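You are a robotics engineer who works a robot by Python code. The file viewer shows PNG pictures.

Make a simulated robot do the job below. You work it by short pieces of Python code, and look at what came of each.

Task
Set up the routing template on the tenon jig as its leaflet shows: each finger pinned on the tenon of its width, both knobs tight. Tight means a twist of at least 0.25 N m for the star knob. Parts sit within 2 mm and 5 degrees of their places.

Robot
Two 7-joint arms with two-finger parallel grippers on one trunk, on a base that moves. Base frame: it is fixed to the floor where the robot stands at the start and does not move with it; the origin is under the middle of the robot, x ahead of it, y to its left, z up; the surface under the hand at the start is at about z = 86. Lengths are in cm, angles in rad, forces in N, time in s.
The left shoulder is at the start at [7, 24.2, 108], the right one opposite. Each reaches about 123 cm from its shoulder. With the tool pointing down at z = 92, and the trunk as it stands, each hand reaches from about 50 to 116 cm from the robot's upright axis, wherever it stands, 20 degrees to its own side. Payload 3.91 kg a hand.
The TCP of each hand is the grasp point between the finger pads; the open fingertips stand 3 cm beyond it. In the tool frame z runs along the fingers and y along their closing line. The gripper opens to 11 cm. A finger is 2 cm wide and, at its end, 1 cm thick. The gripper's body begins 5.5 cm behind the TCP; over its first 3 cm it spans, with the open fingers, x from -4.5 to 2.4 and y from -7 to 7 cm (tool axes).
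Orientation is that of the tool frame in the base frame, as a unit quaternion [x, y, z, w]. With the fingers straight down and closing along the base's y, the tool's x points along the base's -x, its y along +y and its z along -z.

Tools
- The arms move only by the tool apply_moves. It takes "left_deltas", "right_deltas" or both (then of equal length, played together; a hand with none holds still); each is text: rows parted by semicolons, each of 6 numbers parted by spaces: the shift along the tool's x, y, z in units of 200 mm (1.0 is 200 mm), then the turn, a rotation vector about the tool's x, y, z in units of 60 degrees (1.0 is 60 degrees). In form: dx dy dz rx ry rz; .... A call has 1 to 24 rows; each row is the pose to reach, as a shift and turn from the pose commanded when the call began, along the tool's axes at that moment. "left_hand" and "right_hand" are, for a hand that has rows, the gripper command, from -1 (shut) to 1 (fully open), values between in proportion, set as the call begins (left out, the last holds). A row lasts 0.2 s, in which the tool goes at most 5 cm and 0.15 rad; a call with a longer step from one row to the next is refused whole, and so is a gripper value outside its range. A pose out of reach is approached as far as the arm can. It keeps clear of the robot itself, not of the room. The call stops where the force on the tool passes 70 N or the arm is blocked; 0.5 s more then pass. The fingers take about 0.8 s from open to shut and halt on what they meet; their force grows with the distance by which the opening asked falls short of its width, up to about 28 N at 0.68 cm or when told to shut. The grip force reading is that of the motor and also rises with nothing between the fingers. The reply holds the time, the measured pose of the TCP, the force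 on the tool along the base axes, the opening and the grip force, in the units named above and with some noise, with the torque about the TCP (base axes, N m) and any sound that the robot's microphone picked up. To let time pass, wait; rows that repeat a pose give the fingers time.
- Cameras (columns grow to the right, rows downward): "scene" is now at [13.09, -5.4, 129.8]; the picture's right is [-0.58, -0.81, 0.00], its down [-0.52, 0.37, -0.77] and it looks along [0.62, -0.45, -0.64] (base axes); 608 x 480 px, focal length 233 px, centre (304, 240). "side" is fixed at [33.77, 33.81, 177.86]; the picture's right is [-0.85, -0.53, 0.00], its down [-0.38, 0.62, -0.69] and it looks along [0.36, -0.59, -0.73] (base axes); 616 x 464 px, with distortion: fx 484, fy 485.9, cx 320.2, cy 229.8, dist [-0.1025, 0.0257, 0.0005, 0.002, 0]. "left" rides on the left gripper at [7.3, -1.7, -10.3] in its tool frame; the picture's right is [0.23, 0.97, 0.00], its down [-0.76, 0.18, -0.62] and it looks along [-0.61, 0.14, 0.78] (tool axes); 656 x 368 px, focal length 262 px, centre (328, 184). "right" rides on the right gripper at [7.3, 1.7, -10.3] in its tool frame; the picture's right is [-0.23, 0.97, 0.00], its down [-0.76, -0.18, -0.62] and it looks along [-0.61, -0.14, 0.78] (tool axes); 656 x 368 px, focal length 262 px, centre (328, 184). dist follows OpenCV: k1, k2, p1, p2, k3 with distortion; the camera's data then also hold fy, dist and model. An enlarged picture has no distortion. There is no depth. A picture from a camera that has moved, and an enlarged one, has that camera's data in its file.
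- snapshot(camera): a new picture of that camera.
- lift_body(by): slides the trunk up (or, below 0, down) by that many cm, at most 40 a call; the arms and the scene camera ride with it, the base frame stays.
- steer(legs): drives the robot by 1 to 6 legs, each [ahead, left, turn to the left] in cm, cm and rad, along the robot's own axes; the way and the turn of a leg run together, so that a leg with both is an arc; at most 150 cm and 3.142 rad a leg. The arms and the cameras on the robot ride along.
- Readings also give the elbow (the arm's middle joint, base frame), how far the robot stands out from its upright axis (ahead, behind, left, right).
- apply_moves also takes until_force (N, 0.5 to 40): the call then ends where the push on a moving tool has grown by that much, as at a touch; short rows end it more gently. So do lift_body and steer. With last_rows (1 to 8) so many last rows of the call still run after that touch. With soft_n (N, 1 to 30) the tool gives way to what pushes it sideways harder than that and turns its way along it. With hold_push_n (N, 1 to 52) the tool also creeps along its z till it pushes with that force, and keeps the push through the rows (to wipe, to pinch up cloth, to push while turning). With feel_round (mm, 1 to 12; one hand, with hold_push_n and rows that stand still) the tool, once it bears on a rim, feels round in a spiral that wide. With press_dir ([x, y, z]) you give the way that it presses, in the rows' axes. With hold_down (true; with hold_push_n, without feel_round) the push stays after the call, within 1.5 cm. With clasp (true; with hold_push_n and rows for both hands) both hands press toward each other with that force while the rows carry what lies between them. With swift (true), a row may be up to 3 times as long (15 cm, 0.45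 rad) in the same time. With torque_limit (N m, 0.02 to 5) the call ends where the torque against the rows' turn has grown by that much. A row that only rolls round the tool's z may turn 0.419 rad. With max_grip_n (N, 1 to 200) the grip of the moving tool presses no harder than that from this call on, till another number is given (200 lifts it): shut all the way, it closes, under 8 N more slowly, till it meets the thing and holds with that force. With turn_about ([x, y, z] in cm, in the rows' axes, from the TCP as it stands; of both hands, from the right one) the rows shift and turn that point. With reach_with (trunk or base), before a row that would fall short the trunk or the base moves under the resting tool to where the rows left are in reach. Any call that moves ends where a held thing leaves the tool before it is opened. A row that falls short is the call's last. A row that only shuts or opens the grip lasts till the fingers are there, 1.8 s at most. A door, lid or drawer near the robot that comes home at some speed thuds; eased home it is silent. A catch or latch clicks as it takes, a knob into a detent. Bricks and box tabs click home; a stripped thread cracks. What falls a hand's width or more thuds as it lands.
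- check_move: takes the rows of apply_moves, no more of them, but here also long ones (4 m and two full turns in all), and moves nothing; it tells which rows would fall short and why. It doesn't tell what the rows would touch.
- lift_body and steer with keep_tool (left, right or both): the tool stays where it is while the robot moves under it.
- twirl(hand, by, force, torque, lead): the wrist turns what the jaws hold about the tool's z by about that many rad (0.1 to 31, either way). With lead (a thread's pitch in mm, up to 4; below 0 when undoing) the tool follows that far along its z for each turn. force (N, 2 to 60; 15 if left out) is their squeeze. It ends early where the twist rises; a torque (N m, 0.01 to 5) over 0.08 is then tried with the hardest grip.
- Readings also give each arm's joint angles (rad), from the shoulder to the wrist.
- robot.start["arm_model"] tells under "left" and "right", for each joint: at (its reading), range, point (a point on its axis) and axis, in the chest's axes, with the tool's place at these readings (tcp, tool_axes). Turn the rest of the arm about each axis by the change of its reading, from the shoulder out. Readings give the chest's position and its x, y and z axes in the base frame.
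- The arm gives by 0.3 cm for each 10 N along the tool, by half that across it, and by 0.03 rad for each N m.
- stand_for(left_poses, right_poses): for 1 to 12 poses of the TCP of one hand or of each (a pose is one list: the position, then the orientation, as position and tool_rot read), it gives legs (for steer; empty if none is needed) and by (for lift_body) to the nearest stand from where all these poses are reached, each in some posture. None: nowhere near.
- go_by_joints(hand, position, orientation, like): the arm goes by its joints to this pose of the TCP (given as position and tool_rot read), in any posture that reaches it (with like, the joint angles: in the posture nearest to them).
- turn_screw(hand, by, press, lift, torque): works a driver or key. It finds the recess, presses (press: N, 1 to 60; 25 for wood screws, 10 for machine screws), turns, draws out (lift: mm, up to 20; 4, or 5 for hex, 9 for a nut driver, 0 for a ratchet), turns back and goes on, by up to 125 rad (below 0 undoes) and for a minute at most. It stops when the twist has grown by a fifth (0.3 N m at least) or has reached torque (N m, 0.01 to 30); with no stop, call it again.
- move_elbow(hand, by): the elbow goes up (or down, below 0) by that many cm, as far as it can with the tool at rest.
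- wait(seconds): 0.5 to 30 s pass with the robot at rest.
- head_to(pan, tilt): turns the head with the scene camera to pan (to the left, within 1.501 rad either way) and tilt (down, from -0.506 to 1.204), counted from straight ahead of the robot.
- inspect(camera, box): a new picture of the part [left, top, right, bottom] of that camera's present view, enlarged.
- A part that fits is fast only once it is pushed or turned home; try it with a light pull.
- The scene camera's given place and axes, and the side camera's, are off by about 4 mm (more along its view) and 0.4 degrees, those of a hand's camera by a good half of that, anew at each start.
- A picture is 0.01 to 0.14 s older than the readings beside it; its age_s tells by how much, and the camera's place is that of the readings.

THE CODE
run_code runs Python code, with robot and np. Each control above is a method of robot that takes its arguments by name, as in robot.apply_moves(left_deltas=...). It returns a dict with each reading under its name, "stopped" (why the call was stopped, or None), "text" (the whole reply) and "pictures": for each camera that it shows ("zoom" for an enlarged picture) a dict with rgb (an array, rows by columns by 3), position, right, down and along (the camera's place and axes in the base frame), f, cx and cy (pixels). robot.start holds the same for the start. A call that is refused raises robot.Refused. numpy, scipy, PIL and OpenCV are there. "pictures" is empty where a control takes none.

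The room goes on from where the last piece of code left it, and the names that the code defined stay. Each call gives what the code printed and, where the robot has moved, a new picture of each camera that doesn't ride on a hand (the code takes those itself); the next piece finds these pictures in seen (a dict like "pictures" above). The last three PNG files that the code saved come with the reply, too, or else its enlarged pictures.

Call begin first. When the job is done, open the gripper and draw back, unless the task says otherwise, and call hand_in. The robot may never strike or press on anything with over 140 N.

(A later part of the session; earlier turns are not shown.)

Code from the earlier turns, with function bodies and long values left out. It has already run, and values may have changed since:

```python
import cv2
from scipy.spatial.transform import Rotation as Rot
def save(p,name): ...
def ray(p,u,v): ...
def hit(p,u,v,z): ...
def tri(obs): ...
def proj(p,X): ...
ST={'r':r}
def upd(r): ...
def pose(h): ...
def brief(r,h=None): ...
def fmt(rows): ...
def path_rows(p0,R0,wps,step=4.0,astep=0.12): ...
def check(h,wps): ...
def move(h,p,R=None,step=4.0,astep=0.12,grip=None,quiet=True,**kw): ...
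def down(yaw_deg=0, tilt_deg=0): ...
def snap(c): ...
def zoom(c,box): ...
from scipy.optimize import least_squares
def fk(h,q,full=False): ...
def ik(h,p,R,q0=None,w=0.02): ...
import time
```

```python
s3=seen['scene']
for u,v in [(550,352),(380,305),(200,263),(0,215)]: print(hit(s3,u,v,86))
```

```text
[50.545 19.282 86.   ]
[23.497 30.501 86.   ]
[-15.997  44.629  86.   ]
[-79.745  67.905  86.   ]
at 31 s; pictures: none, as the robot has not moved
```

```python
r=upd(robot.steer(legs=[[-10.5,-2.5,0],[0,0,-0.356]]))
print(r['text'])
r=upd(robot.head_to(pan=-0.15,tilt=0.7))
```

```text
clock: 33.8
left_position: [74.62, -23.27, 124.7]
left_tool_rot: [0.18, 0.984, 0.001, -0.001]
left_contact_force: [0.0, 0.4, 0.2]
left_wrist_torque: [0.03, -0.02, 0.01]
left_gripper_width: 11.01
left_gripper_force: 0.1
left_joint angles: [1.836, 0.447, -1.29, 1.29, -1.44, 2.009, -2.234]
left_elbow: [56.84, 19.47, 122.94]
right_position: [18.34, -66.96, 121.98]
right_tool_rot: [0.647, 0.763, 0.001, 0.0]
right_contact_force: [0.3, 0.5, 0.2]
right_wrist_torque: [0.04, 0.01, 0.01]
right_gripper_width: 11.0
right_gripper_force: 0.0
right_joint angles: [0.244, 2.061, 0.152, 2.084, -0.953, 1.66, -1.578]
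right_elbow: [-31.85, -71.31, 134.59]
trunk travel left (down, up): [-53.0, 41.0]
robot x, y, heading: [-10.6, -2.54, -0.368]
stands out: [93.5, 27.0, 53.5, 81.9]
chest position: [-9.8, -3.25, 108.46]
chest axes: [[0.935, -0.3545, -0.0077], [0.3545, 0.9351, 0.0027], [0.0063, -0.0053, 1.0]]
head pan, tilt: [1.497, 0.798]
at 36 s; pictures: scene, side
```

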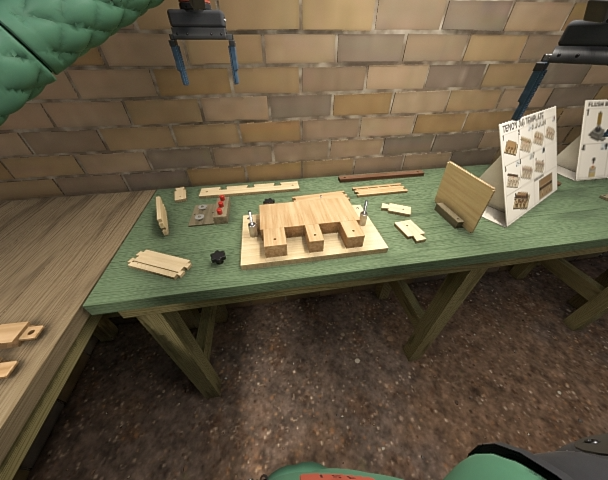

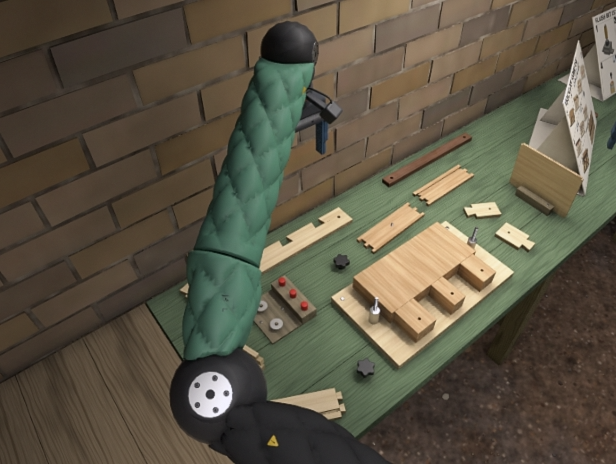

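```python
Y0=-20.4
U=np.array([np.cos(np.radians(Y0)),np.sin(np.radians(Y0)),0]);V=np.array([-U[1],U[0],0]);Z=np.array([0,0,1.])
def B(u,v,z): return U*u+V*v+Z*z
def toB(p): p=np.array(p);return np.array([p@U,p@V,p[2]])
move('left',B(68,38,122),down(Y0,0),quiet=False)
move('right',B(45,-35,122),down(-50,0))
move('right',B(50,-16,112),down(Y0,0),quiet=False)
p=snap('right');save(p,'r.png')
print(repr(p['position'].tolist()),p['right'].tolist(),ST['r']['right_tool_rot'])
```

```text
left p [76.9, 12.29, 122.27] q [0.176, 0.984, 0.001, 0.001] F [-0.9, -0.6, 0.1] T [-0.01, 0.01, 0.02] w 11.01 gf 0.1 J [2.08, 1.009, -1.653, 1.567, -1.297, 1.913, -2.538]
  >> left joints allow a turn about the tool's z of: [0.349, -5.585]
right p [41.21, -32.39, 111.82] q [0.18, 0.984, -0.003, 0.0] F [0.5, 0.6, 1.2] T [0.0, 0.01, -0.01] w 11.0 gf 0.1 J [-0.721, 2.485, 1.072, 2.117, -0.974, 1.333, -1.922]
  >> right joints allow a turn about the tool's z of: [4.887, -1.222]
[35.01, -28.15, 122.19] [0.5584, 0.8296, -0.0049] [0.18, 0.984, -0.003, 0.0]
at 44 s; pictures: scene, side, r.png
```

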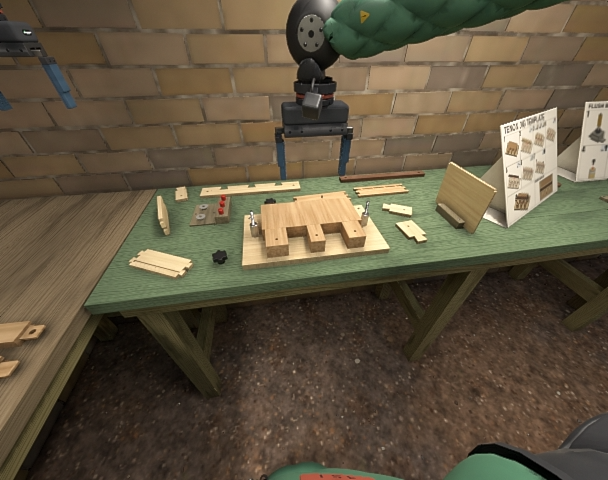

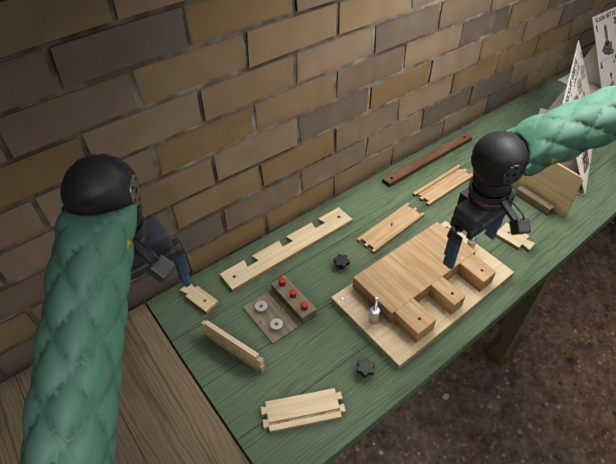

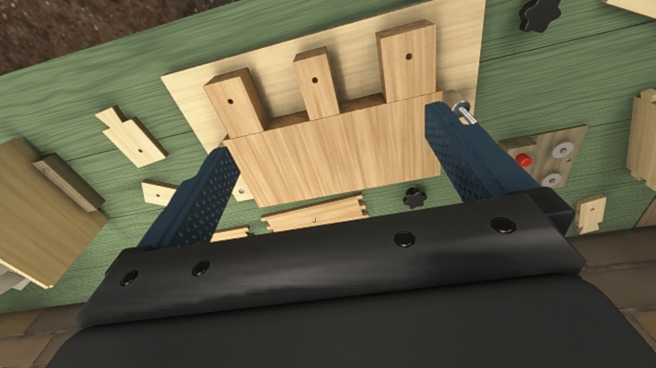

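```python
def mosaic(cam,k=4,rows=None,cols=None):
    W,H={'right':(656,368),'left':(656,368),'scene':(608,480),'side':(616,464)}[cam]
    w,h=W//k,H//k
    rows=range(k) if rows is None else rows; cols=range(k) if cols is None else cols
    img=np.zeros((H*k,W*k,3),np.uint8);ps=[]
    for j in rows:
        for i in cols:
            z=zoom(cam,[i*w,j*h,(i+1)*w,(j+1)*h]);img[j*H:(j+1)*H,i*W:(i+1)*W]=z['rgb'];ps.append(z)
            cx=z['cx']+i*W;cy=z['cy']+j*H
    o={'rgb':img,'f':z['f'],'cx':cx,'cy':cy,'cam':cam}
    for key in ['position','right','down','along']: o[key]=np.mean([p[key] for p in ps],0)
    o['spread']=np.std([p['position'] for p in ps],0)
    return o
def projN(p,X):
    d=X-np.array(p['position']);z=d@np.array(p['along'])
    return p['cx']+p['f']*(d@np.array(p['right']))/z,p['cy']+p['f']*(d@np.array(p['down']))/z
def ortho(p,z,u0,u1,v0,v1,res=0.05,grid=0):
    # top-down view: up = +u, left = +v ; pixel (i,j) centre at v=v1-(i+.5)res, u=u1-(j+.5)res
    nv=int(round((v1-v0)/res));nu=int(round((u1-u0)/res))
    vv,uu=np.meshgrid(v1-(np.arange(nv)+.5)*res,u1-(np.arange(nu)+.5)*res)
    X=uu[...,None]*U+vv[...,None]*V+z*Z
    a,b=projN(p,X)
    im=cv2.remap(p['rgb'],(a-.5).astype(np.float32),(b-.5).astype(np.float32),cv2.INTER_LINEAR)
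    if grid:
        ov=im.copy()
        for v in np.arange(np.ceil(v0/grid)*grid,v1,grid):
            x=int((v1-v)/res);cv2.line(ov,(x,0),(x,nu),(0,255,255),1)
        for u in np.arange(np.ceil(u0/grid)*grid,u1,grid):
            y=int((u1-u)/res);cv2.line(ov,(0,y),(nv,y),(0,255,255),1)
        im=cv2.addWeighted(ov,.35,im,.65,0)
        for v in np.arange(np.ceil(v0/grid)*grid,v1,grid): cv2.putText(im,'%g'%v,(int((v1-v)/res)+2,10),0,0.35,(255,255,255),1)
        for u in np.arange(np.ceil(u0/grid)*grid,u1,grid): cv2.putText(im,'%g'%u,(0,int((u1-u)/res)-2),0,0.35,(255,255,255),1)
    return im
upd(robot.wait(seconds=0.5))
t=time.time();m=mosaic('right',4,rows=range(3));print(time.time()-t,m['f'],m['cx'],m['cy'],m['spread'])
save(cv2.resize(m['rgb'],None,fx=.5,fy=.5,interpolation=cv2.INTER_AREA),'m.png')
save(ortho(m,91,45,80,-40,10,0.05,5),'o.png')
print(upd(robot.wait(seconds=0.5))['clock'])
```

```text
7.120136737823486 1049.5 1312.0 736.0 [0. 0. 0.]
44.6
at 45 s; pictures: scene, side, m.png, o.png
```

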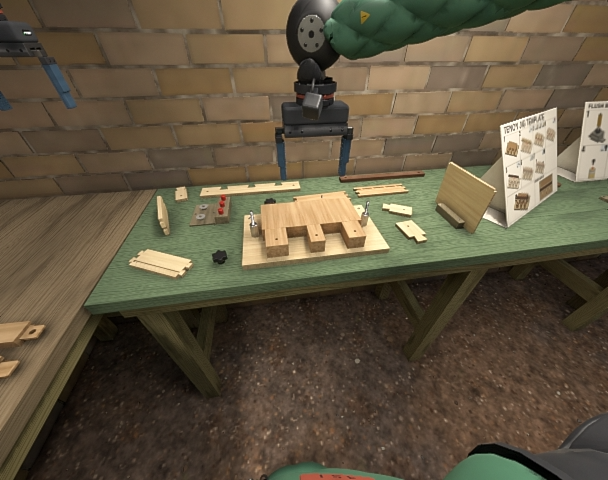

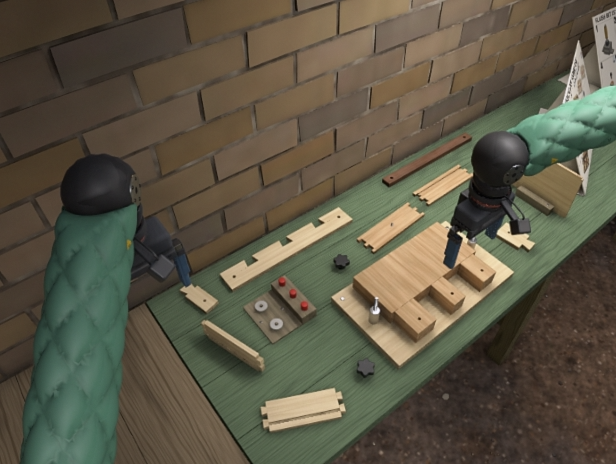

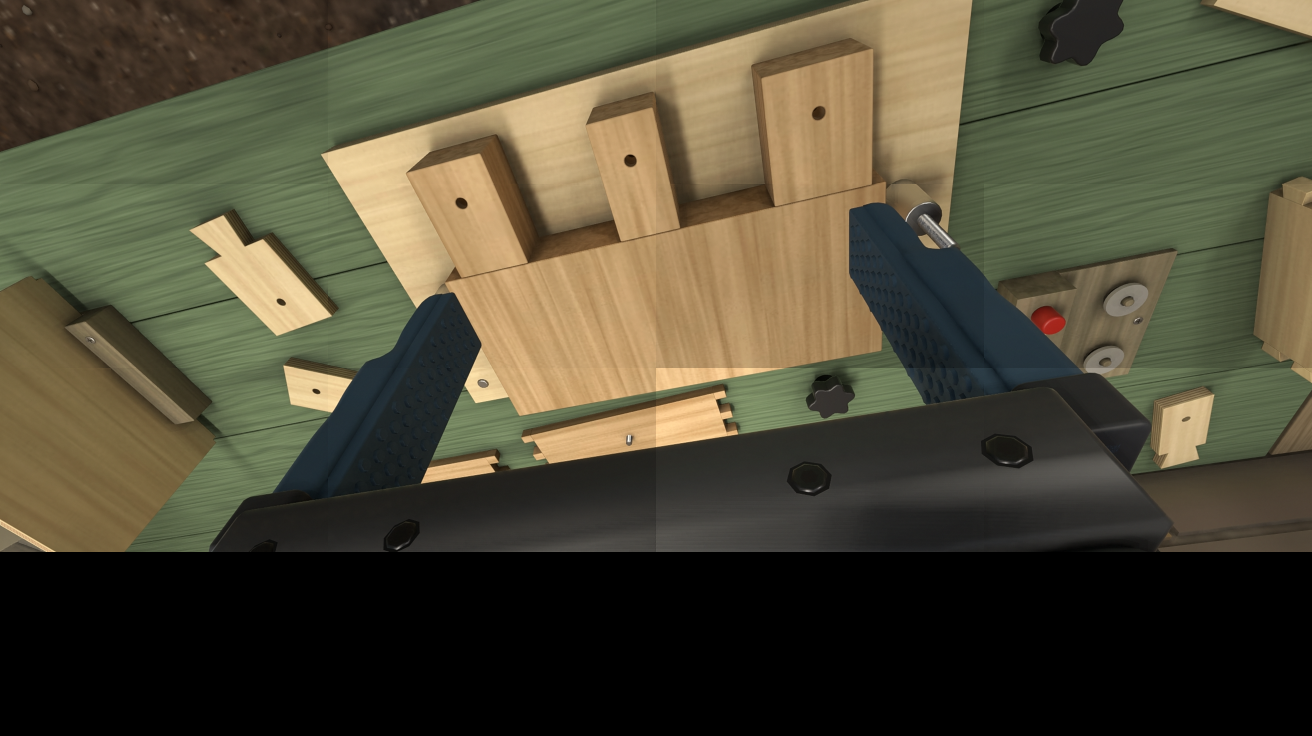

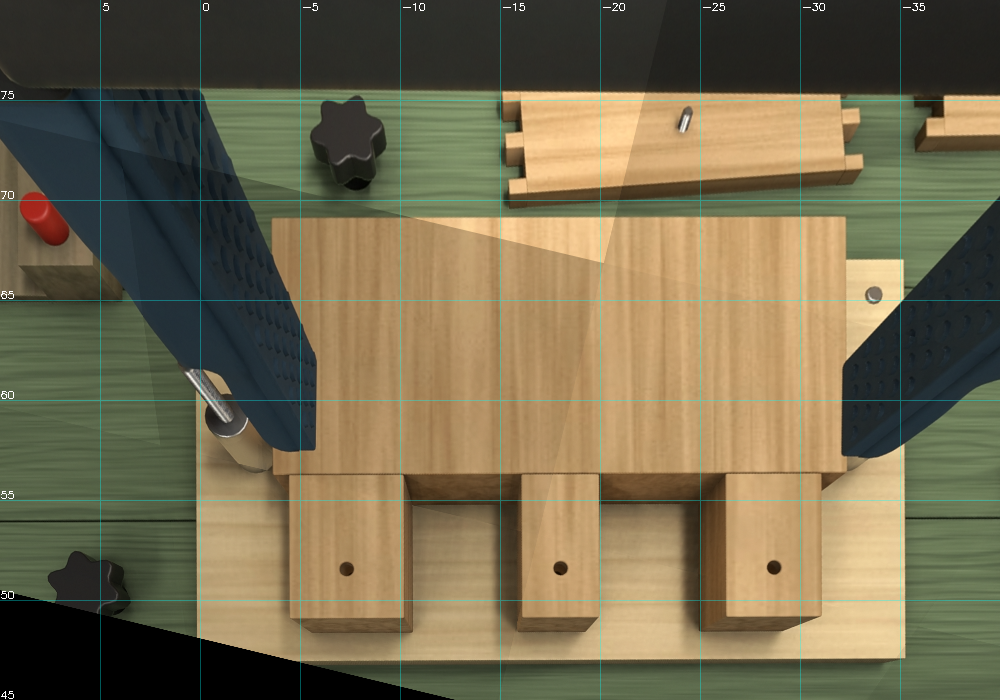

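```python
SZ={'right':(656,368),'left':(656,368),'scene':(608,480),'side':(616,464)}
def zoom_at(cam,X,k=6,base=None):
    base=base or snap(cam)
    W,H=SZ[cam];c=proj(base,X);w,h=W/k,H/k
    if not(0<c[0]<W and 0<c[1]<H): return None
    x0=int(np.clip(c[0]-w/2,0,W-w-1));y0=int(np.clip(c[1]-h/2,0,H-h-1))
    z=zoom(cam,[x0,y0,x0+int(w+1),y0+int(h+1)]);z['cam']=cam
    return z
def hole(p,uvz,rad=0.35,win=1.2,res=0.01,frac=0.6):
    u,v,z=uvz
    im=ortho(p,z,u-win,u+win,v-win,v+win,res)
    g=cv2.GaussianBlur(im[...,0].astype(np.float32),(0,0),1.5)
    n=g.shape[0];bg=np.median(g)
    if bg<80: return None
    mk=(g<bg*frac).astype(np.uint8)
    cs,_=cv2.findContours(mk,cv2.RETR_EXTERNAL,cv2.CHAIN_APPROX_NONE)
    best=None
    for c in cs:
        A=cv2.contourArea(c)*res*res;r_=np.sqrt(A/np.pi)
        if not 0.7*rad<r_<1.4*rad: continue
        (cx,cy),(a,b),ang=cv2.fitEllipse(c)
        if max(a,b)/min(a,b)>1.25: continue
        uu=u+win-(cy+.5)*res;vv=v+win-(cx+.5)*res
        d=np.hypot(uu-u,vv-v)
        if best is None or d<best[0]: best=(d,uu,vv,a*res,b*res)
    if best is None: return None
    return np.array([best[1],best[2],z]),best[3:]
LM={'h1':(51.6,-7.3,91),'h2':(51.6,-18,91),'h3':(51.6,-28.7,91)}
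OBS=[]
def observe(cam='right',LMs=None,tag=None):
    upd(robot.wait(seconds=0.6))
    base=snap(cam);vid=len(set(o['vid'] for o in OBS))
    for n,x in (LMs or LM).items():
        z=zoom_at(cam,B(*x),base=base)
        if z is None: continue
        h=hole(z,x)
        if h is None: continue
        px=proj(z,B(*h[0]))
        OBS.append(dict(n=n,vid=vid,cam=cam,p={k:v for k,v in z.items() if k!='rgb'},px=px,tool=pose(cam) if cam in('left','right') else None))
        print(vid,n,h[0],np.round(h[1],2),end=' | ')
    print()
observe()
for (u,v,z,yaw,tilt) in [(50,-14,103,-20.4,0),(54,-20,112,-20.4,-20),(46,-18,108,-20.4,12),(52,-15,112,-65,0),(52,-12,114,-110,0),(52,-22,104,-110,0)]:
    r=move('right',B(u,v,z),down(yaw,tilt))
    print(toB(pose('right')[0]),ST['r']['right_joint angles'])
    observe()
```

```text
0 h1 [51.537 -7.348 91.   ] [0.68 0.69] | 0 h2 [ 51.576 -18.033  91.   ] [0.68 0.7 ] | 0 h3 [ 51.616 -28.701  91.   ] [0.69 0.7 ] | 
[ 50.172 -13.871 102.75 ] [-0.813, 2.541, 1.012, 2.164, -1.089, 1.192, -1.852]
1 h1 [51.656 -7.503 91.   ] [0.68 0.69] | 1 h2 [ 51.695 -18.342  91.   ] [0.69 0.71] | 1 h3 [ 51.736 -29.191  91.   ] [0.7  0.71] | 
[ 53.943 -19.852 112.3  ] [-0.831, 2.475, 1.068, 1.915, -0.74, 1.576, -2.121]
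2 h1 [51.406 -7.368 91.   ] [0.68 0.69] | 2 h2 [ 51.455 -18.023  91.   ] [0.69 0.7 ] | 2 h3 [ 51.501 -28.689  91.   ] [0.69 0.7 ] | 
[ 45.916 -18.121 108.01 ] [-0.661, 2.421, 1.018, 2.321, -1.223, 1.197, -1.758]
3 h1 [51.804 -7.301 91.   ] [0.67 0.69] | 3 h2 [ 51.84  -18.021  91.   ] [0.68 0.7 ] | 3 h3 [ 51.88  -28.732  91.   ] [0.69 0.7 ] | 
[ 52.161 -15.031 111.94 ] [-0.747, 2.512, 1.084, 2.065, -0.977, 1.342, -1.168]
4 h2 [ 51.313 -18.074  91.   ] [0.69 0.7 ] | 4 h3 [ 51.364 -28.716  91.   ] [0.69 0.7 ] | 
[ 51.841 -12.077 114.14 ] [-0.754, 2.555, 1.134, 2.033, -0.946, 1.361, -0.349]
5 h1 [51.159 -7.417 91.   ] [0.69 0.7 ] | 5 h2 [ 51.201 -18.073  91.   ] [0.69 0.69] | 5 h3 [ 51.241 -28.736  91.   ] [0.69 0.7 ] | 
[ 52.101 -21.956 103.98 ] [-0.815, 2.381, 1.004, 2.159, -1.136, 1.29, -0.403]
6 h2 [ 51.215 -17.862  91.   ] [0.66 0.69] | 6 h3 [ 51.271 -28.638  91.   ] [0.69 0.7 ] |
at 59 s; pictures: scene, side, 106_zoom.png, 110_zoom.png, 111_zoom.png
```

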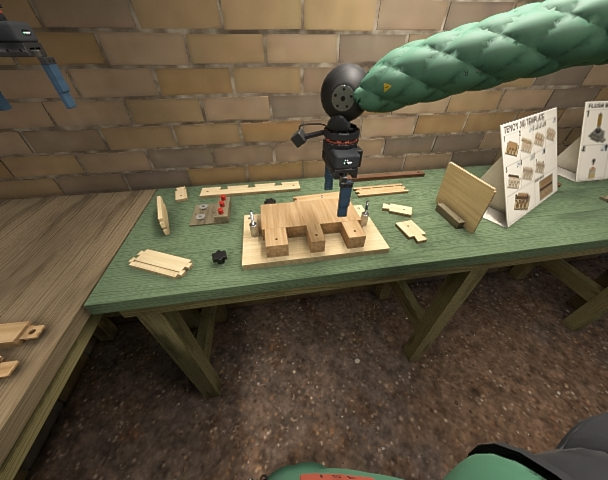

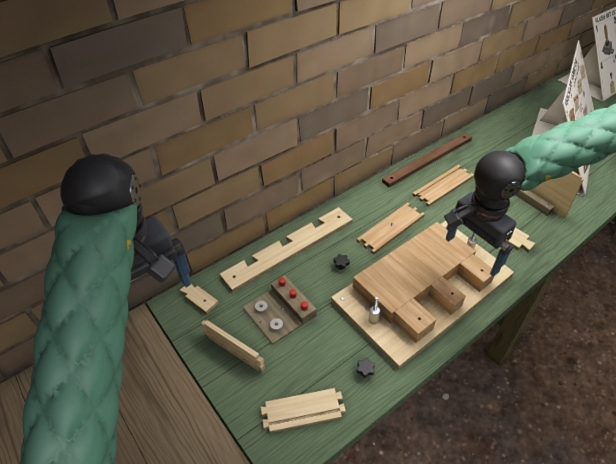

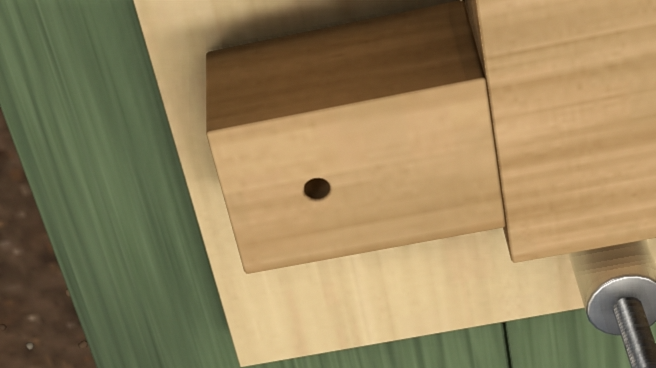

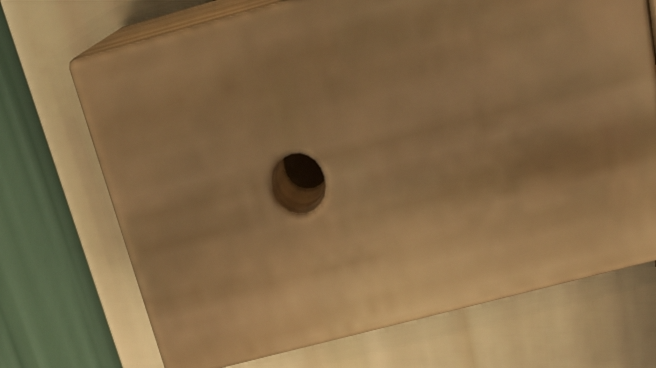

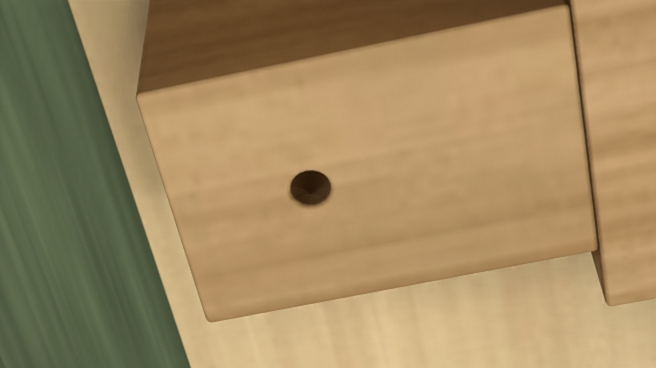

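```python
for (u,v,z,yaw,tilt) in [(53,-18,112,-155,0),(53,-20,112,-200,0),(52,-21,104,-200,0),(58,-20,110,-200,10),(52,-24,113,-260,0)]:
    r=move('right',B(u,v,z),down(yaw,tilt))
    print(toB(pose('right')[0]),ST['r']['right_joint angles'])
    observe()
CAL={}
def corr(p,c=None):
    c=CAL.get(p.get('cam')) if c is None else c
    if c is None or p.get('done'): return p
    M=np.array([p['right'],p['down'],p['along']]).T
    uu,_,vt=np.linalg.svd(M);M=uu@vt
    q=dict(p);q['position']=np.array(p['position'])+M@c[:3]
    M2=M@Rot.from_rotvec(c[3:6]).as_matrix()
    q['right'],q['down'],q['along']=M2.T;q['done']=True
    return q
def calib(cam='right'):
    ob=[o for o in OBS if o['cam']==cam];names=sorted(set(o['n'] for o in ob))
    def f(x):
        res=[]
        for o in ob:
            i=names.index(o['n']);X=x[6+3*i:9+3*i];q=corr(o['p'],x[:6])
            d=(X-q['position'])@q['along']
            res+=list((proj(q,X)-o['px'])*d/q['f'])
        return np.r_[res,x[:3]*0.05,x[3:6]*2]
    s=least_squares(f,np.r_[np.zeros(6),np.concatenate([B(*LM[n]) for n in names])])
    print('cal',s.x[:3],np.degrees(s.x[3:6]),'rms',np.sqrt(np.mean(s.fun[:-6]**2)))
    for i,n in enumerate(names): print(n,toB(s.x[6+3*i:9+3*i]))
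    for o,e in zip(ob,s.fun[:-6].reshape(-1,2)): print(o['vid'],o['n'],e,end=';')
    J=s.jac;print('\nsd',np.sqrt(np.diag(np.linalg.inv(J.T@J)))*0.03)
    return s.x
x=calib()
```

```text
[ 53.005 -17.875 111.95 ] [-0.716, 2.475, 1.03, 2.063, -0.977, 1.332, 0.344]
7 h1 [51.196 -7.129 91.   ] [0.68 0.7 ] | 7 h2 [ 51.236 -17.817  91.   ] [0.69 0.7 ] | 7 h3 [ 51.272 -28.525  91.   ] [0.69 0.69] | 
[ 52.913 -20.182 111.89 ] [-0.705, 2.44, 1.012, 2.072, -0.983, 1.351, 1.108]
8 h1 [51.274 -6.85  91.   ] [0.66 0.7 ] | 8 h2 [ 51.323 -17.509  91.   ] [0.68 0.69] | 8 h3 [ 51.368 -28.188  91.   ] [0.69 0.69] | 
[ 51.878 -20.983 104.2  ] [-0.766, 2.423, 0.949, 2.155, -1.091, 1.248, 1.161]
9 h1 [51.179 -6.593 91.   ] [0.65 0.7 ] | 9 h2 [ 51.236 -17.334  91.   ] [0.68 0.7 ] | 9 h3 [ 51.291 -28.093  91.   ] [0.69 0.7 ] | 
[ 58.089 -20.07  110.02 ] [-0.808, 2.499, 1.002, 1.902, -0.878, 1.436, 0.974]
10 h1 [50.996 -6.749 91.   ] [0.66 0.71] | 10 h2 [ 51.058 -17.464  91.   ] [0.68 0.7 ] | 10 h3 [ 51.12  -28.202  91.   ] [0.69 0.7 ] | 
[ 52.122 -23.848 112.9  ] [-0.609, 2.398, 0.915, 2.094, -0.956, 1.337, 2.082]
11 h1 [51.552 -6.701 91.   ] [0.66 0.7 ] | 11 h2 [ 51.601 -17.367  91.   ] [0.68 0.69] | 11 h3 [ 51.646 -28.039  91.   ] [0.69 0.7 ] | 
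cal [ 0.274 -0.242  0.35 ] [-0.209  0.178 -0.938] rms 0.038758378093983505
h1 [51.226 -7.533 91.802]
h2 [ 51.443 -17.81   91.784]
h3 [ 51.657 -28.082  91.804]
0 h1 [-0.039  0.015];0 h2 [-0.051  0.015];0 h3 [-0.02   0.012];1 h1 [ 0.033 -0.005];1 h2 [ 0.011 -0.012];1 h3 [ 0.068 -0.027];2 h1 [0.066 0.014];2 h2 [0.04  0.016];2 h3 [0.049 0.012];3 h1 [0.047 0.048];3 h2 [-0.022  0.039];3 h3 [-0.009  0.026];4 h2 [-0.008  0.033];4 h3 [0.005 0.027];5 h1 [-0.037  0.045];5 h2 [-0.012  0.022];5 h3 [0.008 0.003];6 h2 [-0.036 -0.06 ];6 h3 [-0.015 -0.008];7 h1 [-0.099  0.023];7 h2 [-0.109 -0.005];7 h3 [-0.106 -0.015];8 h1 [ 0.032 -0.002];8 h2 [0.013 0.003];8 h3 [0.024 0.011];9 h1 [-0.007 -0.031];9 h2 [ 0.023 -0.025];9 h3 [ 0.102 -0.016];10 h1 [ 0.042 -0.047];10 h2 [ 0.003 -0.008];10 h3 [-0.002  0.045];11 h1 [ 0.022 -0.065];11 h2 [ 0.002 -0.048];11 h3 [-0.016 -0.035];
sd [0.043 0.051 0.063 0.001 0.001 0.002 0.027 0.024 0.045 0.009 0.009 0.045 0.024 0.021 0.045]
at 70 s; pictures: scene, side, 140_zoom.png, 141_zoom.png, 142_zoom.png
```

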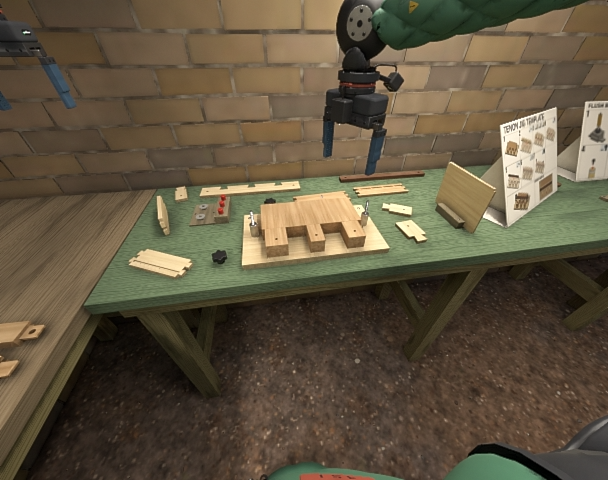

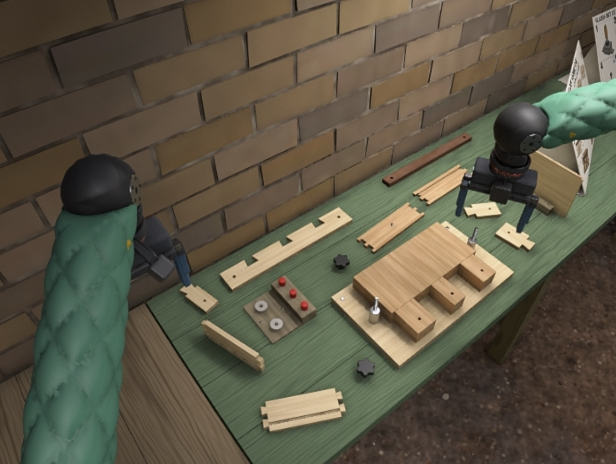

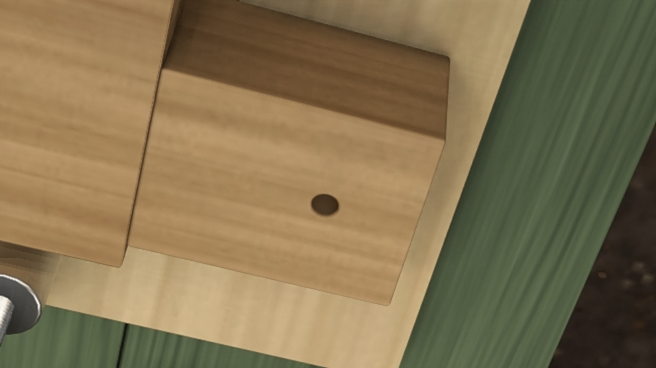

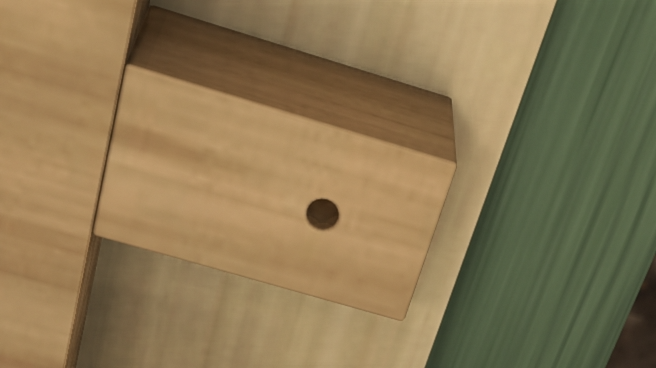

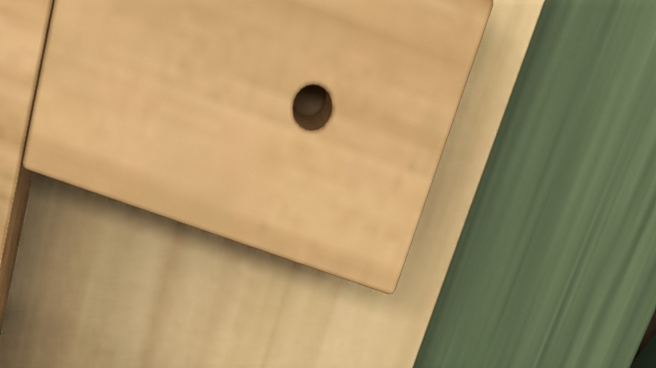

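```python
CAL['right']=x[:6]
for i in range(8):
    r=upd(robot.wait(seconds=0.5));z=zoom_at('right',B(51.44,-17.8,91.8));h=hole(corr(z),(51.44,-17.8,91.8))
    print(r['right_position'],r['right_tool_rot'],z['position'],z['along'].tolist(),h[0],proj(corr(z),B(*h[0])))
```

```text
[40.43, -40.63, 112.91] [0.766, -0.643, 0.001, -0.001] [ 40.05 -47.97 123.31] [0.0368, 0.6237, -0.7808] [ 51.427 -17.761  91.8  ] [317.022 185.055]
[40.44, -40.62, 112.91] [0.766, -0.643, 0.001, -0.001] [ 40.05 -47.97 123.31] [0.0368, 0.6237, -0.7808] [ 51.425 -17.766  91.8  ] [317.2   184.965]
[40.44, -40.62, 112.91] [0.766, -0.643, 0.001, -0.001] [ 40.05 -47.97 123.31] [0.0368, 0.6237, -0.7808] [ 51.425 -17.766  91.8  ] [317.232 184.974]
[40.44, -40.62, 112.91] [0.766, -0.643, 0.001, -0.001] [ 40.05 -47.97 123.31] [0.0368, 0.6237, -0.7808] [ 51.425 -17.767  91.8  ] [317.23  184.926]
[40.44, -40.62, 112.91] [0.766, -0.643, 0.001, -0.001] [ 40.05 -47.97 123.31] [0.0368, 0.6237, -0.7808] [ 51.425 -17.767  91.8  ] [317.223 184.923]
[40.44, -40.62, 112.91] [0.766, -0.643, 0.001, -0.001] [ 40.05 -47.97 123.31] [0.0368, 0.6237, -0.7808] [ 51.425 -17.767  91.8  ] [317.238 184.927]
[40.44, -40.62, 112.91] [0.766, -0.643, 0.001, -0.001] [ 40.05 -47.97 123.31] [0.0368, 0.6237, -0.7808] [ 51.426 -17.767  91.8  ] [317.202 184.924]
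[40.44, -40.62, 112.91] [0.766, -0.643, 0.001, -0.001] [ 40.05 -47.97 123.31] [0.0368, 0.6237, -0.7808] [ 51.425 -17.767  91.8  ] [317.218 184.923]
at 74 s; pictures: scene, side, 161_zoom.png, 164_zoom.png, 167_zoom.png
```

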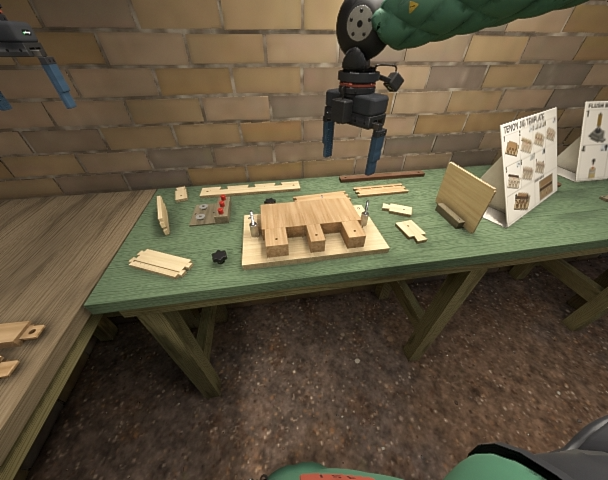

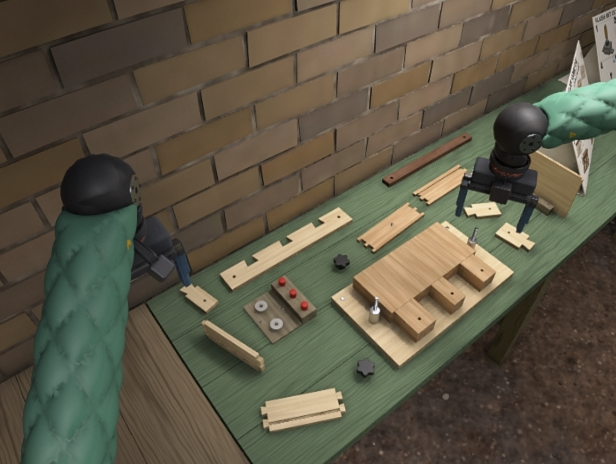

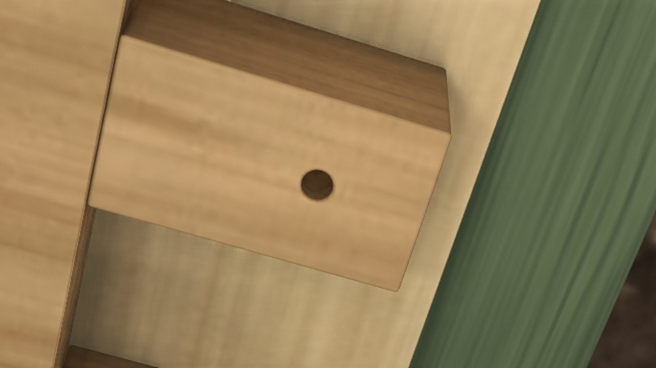

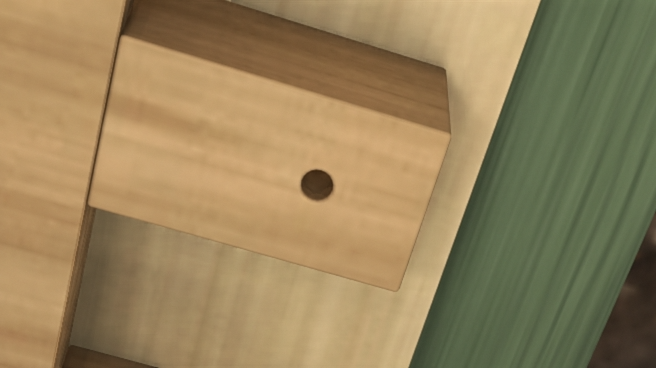

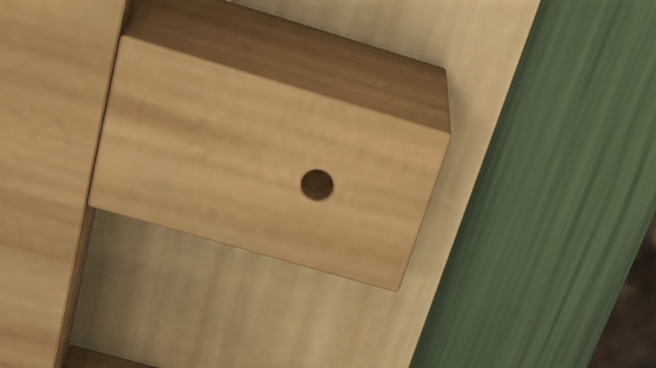

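```python
LM={'h1':(51.226,-7.533,91.8),'h2':(51.443,-17.81,91.8),'h3':(51.657,-28.082,91.8)}
def look(cam,k=4,rows=range(3),cols=None):
    upd(robot.wait(seconds=0.5))
    return corr(mosaic(cam,k,rows=rows,cols=cols))
move('right',B(53,-24,113),down(-140,0))
move('right',B(58,-42,108),down(Y0,0))
mA=look('right')
move('right',B(78,-48,110),down(Y0,0),quiet=False)
mB=look('right')
save(ortho(mA,87,46,72,-58,-28,0.035,2),'a.png')
save(ortho(mB,87.2,72,95,-72,-26,0.04,2),'b.png')
```

```text
right p [56.54, -72.22, 109.99] q [0.177, 0.984, 0.001, -0.001] F [-1.1, 0.2, -0.6] T [-0.05, 0.02, 0.02] w 11.0 gf 0.1 J [-0.937, 2.334, 0.972, 1.419, -1.14, 1.524, -2.676]
  >> right joints allow a turn about the tool's z of: [5.76, -0.349]
at 86 s; pictures: scene, side, a.png, b.png
```

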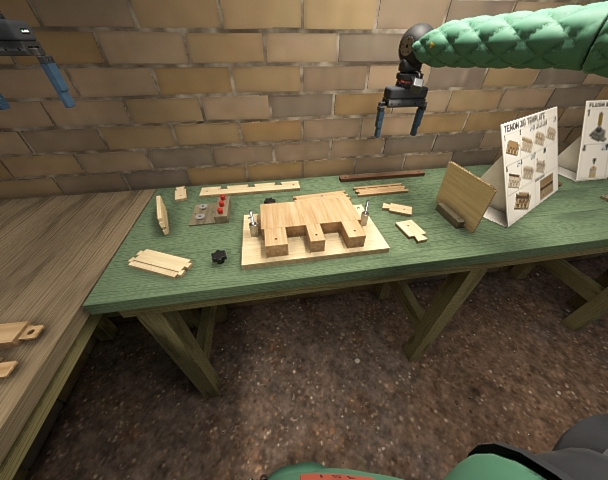

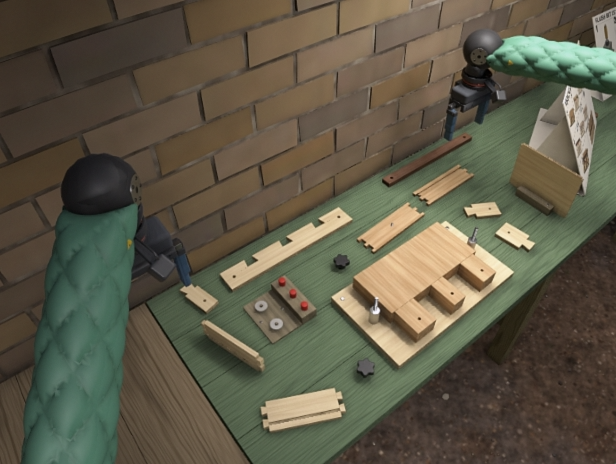

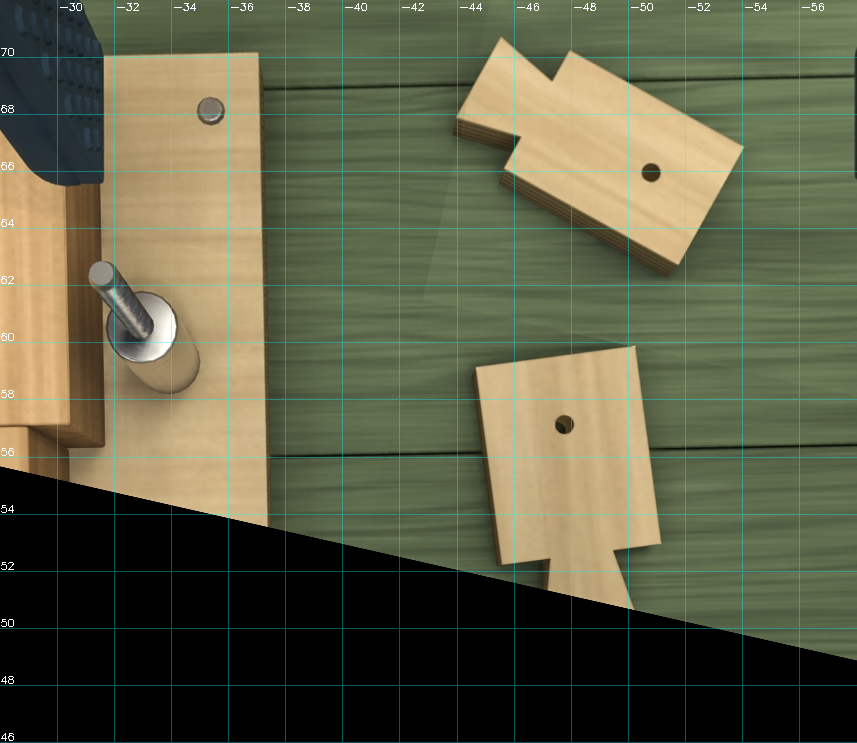

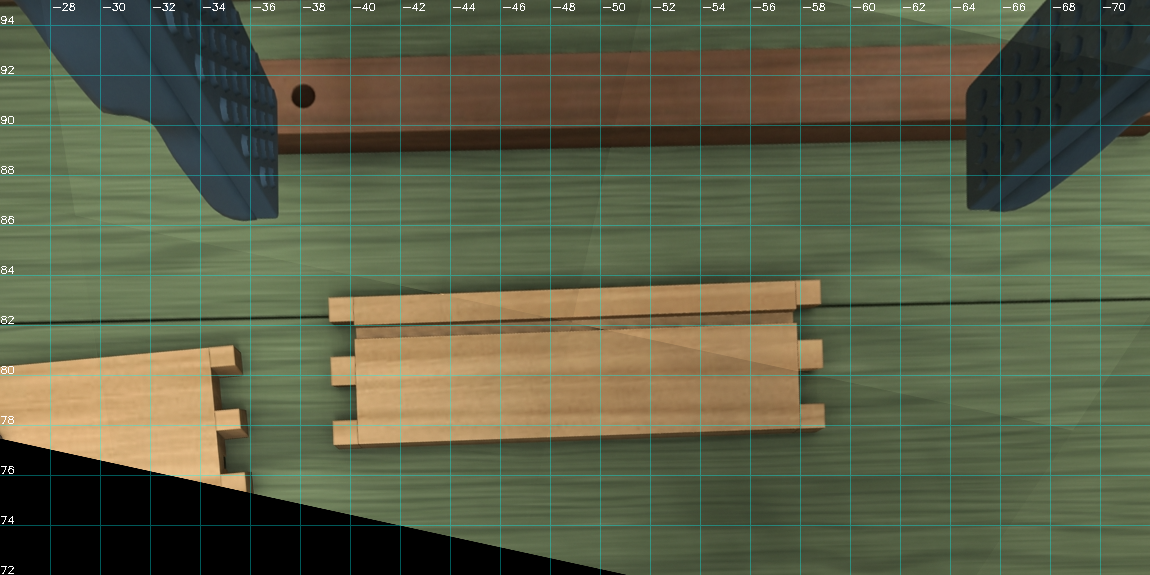

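```python
LMw={n:B(*x) for n,x in LM.items()}
Y0=-19.2
U=np.array([np.cos(np.radians(Y0)),np.sin(np.radians(Y0)),0]);V=np.array([-U[1],U[0],0])
LM={n:tuple(toB(x)) for n,x in LMw.items()};print(LM)
move('right',B(80,-55,116),down(Y0,18),quiet=False)
mC=look('right')
save(cv2.resize(mC['rgb'][:1104],None,fx=.4,fy=.4,interpolation=cv2.INTER_AREA),'m.png')
save(ortho(mC,86,80,102,-76,-30,0.04,2),'b.png')
save(ortho(mB,86,80,102,-76,-30,0.04,2),'a.png')
```

```text
{'h1': (np.float64(51.057006042701104), np.float64(-8.604144289560855), np.float64(91.8)), 'h2': (np.float64(51.05873320187389), np.float64(-18.883434878746527), np.float64(91.8)), 'h3': (np.float64(51.05756573109566), np.float64(-29.15766373725518), np.float64(91.8))}
right p [57.39, -78.27, 116.04] q [0.161, 0.975, -0.027, 0.153] F [-0.5, -0.2, 0.1] T [-0.04, 0.01, 0.02] w 11.0 gf 0.1 J [-0.878, 2.255, 1.002, 1.421, -1.285, 1.337, -2.742]
  >> right joints allow a turn about the tool's z of: [5.934, -0.175]
at 88 s; pictures: scene, side, m.png, b.png, a.png
```

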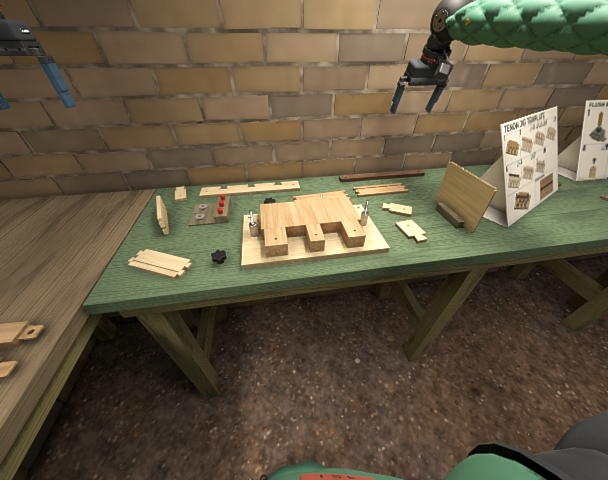

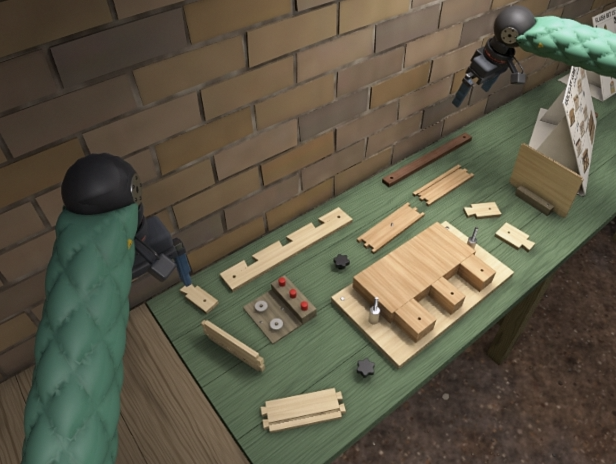

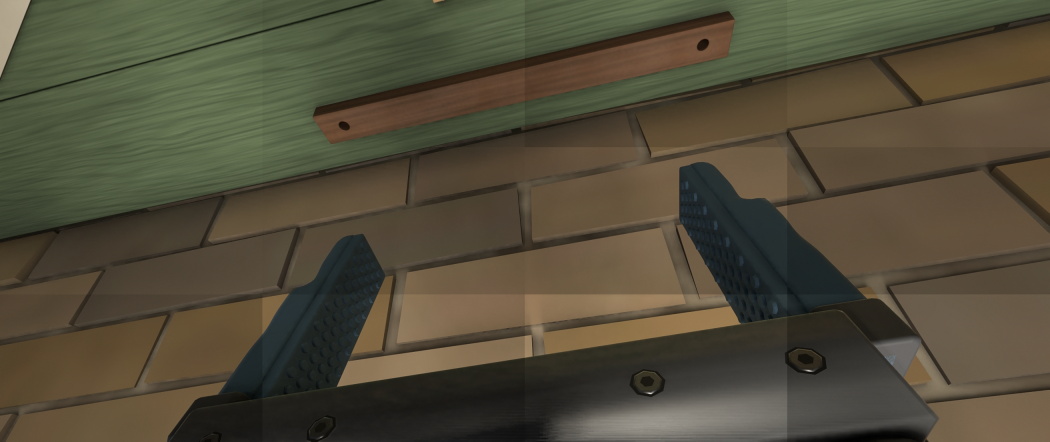

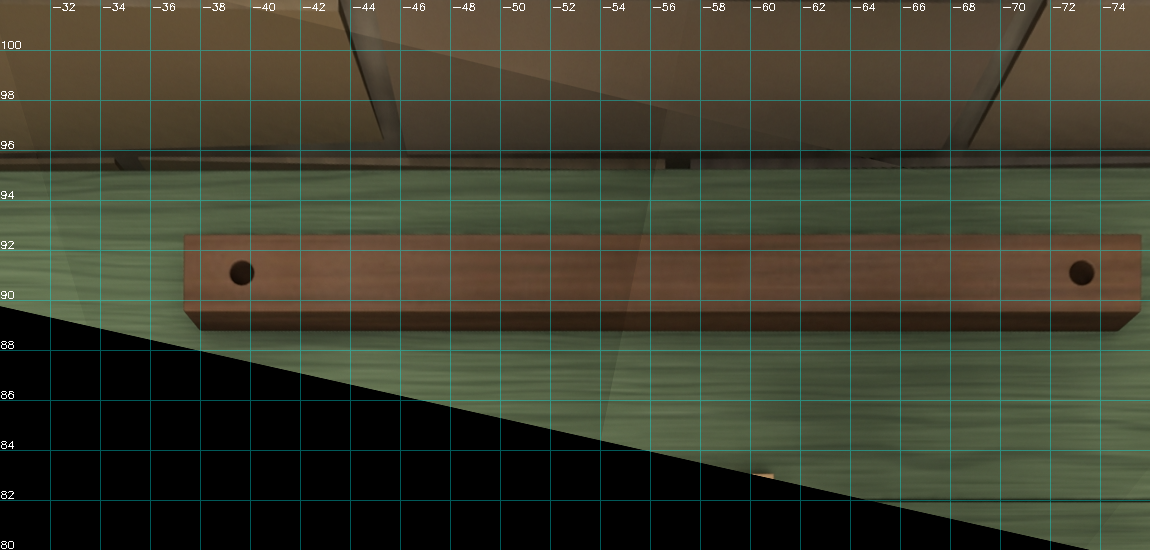

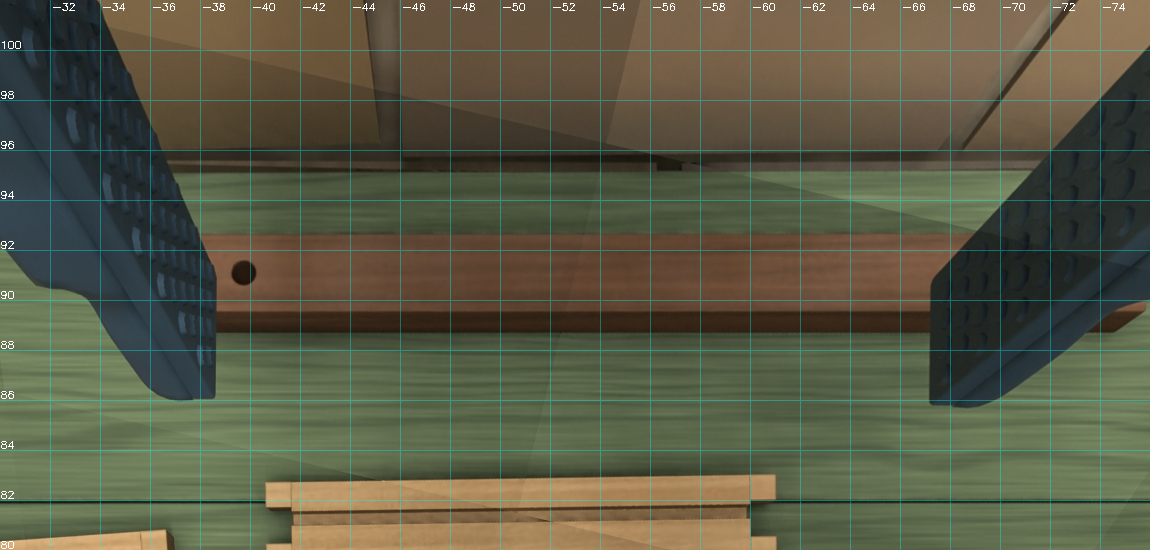

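```python
check('right',[(B(72,-30,114),down(Y0,5)),(B(72,0,112),down(Y0,10)),(B(80,2,110),down(Y0,10))])
move('right',B(72,-30,114),down(Y0,5))
move('right',B(76,1,114),down(Y0,14),quiet=False)
mD=look('right')
save(cv2.resize(mD['rgb'][:1104],None,fx=.4,fy=.4,interpolation=cv2.INTER_AREA),'m.png')
save(ortho(mD,87,70,98,-20,34,0.045,2),'a.png')
```

```text
right hand would fall short: row 2, 3 (row 2: joint 1, 2 at its end (1 is at the shoulder); short by 17.9 cm and 0.052 rad; another posture of the arm reaches the last pose; with reach_with the robot looks for a place from which the rows are in reach)
right p [63.2, -41.87, 114.29] q [0.166, 0.984, -0.01, 0.071] F [-0.2, 0.1, 0.9] T [0.0, -0.04, -0.01] w 11.0 gf 0.2 J [-1.143, 2.548, 1.443, 1.616, -1.339, 1.58, -2.161]
  >> right hand out of reach, approached as far as the arm can: row 3 (row 3: joint 1, 2 at its end (1 is at the shoulder); short by 0.3 cm and 0.0 rad)
  >> right joints allow a turn about the tool's z of: [5.061, -0.698]
at 93 s; pictures: scene, side, m.png, a.png
```

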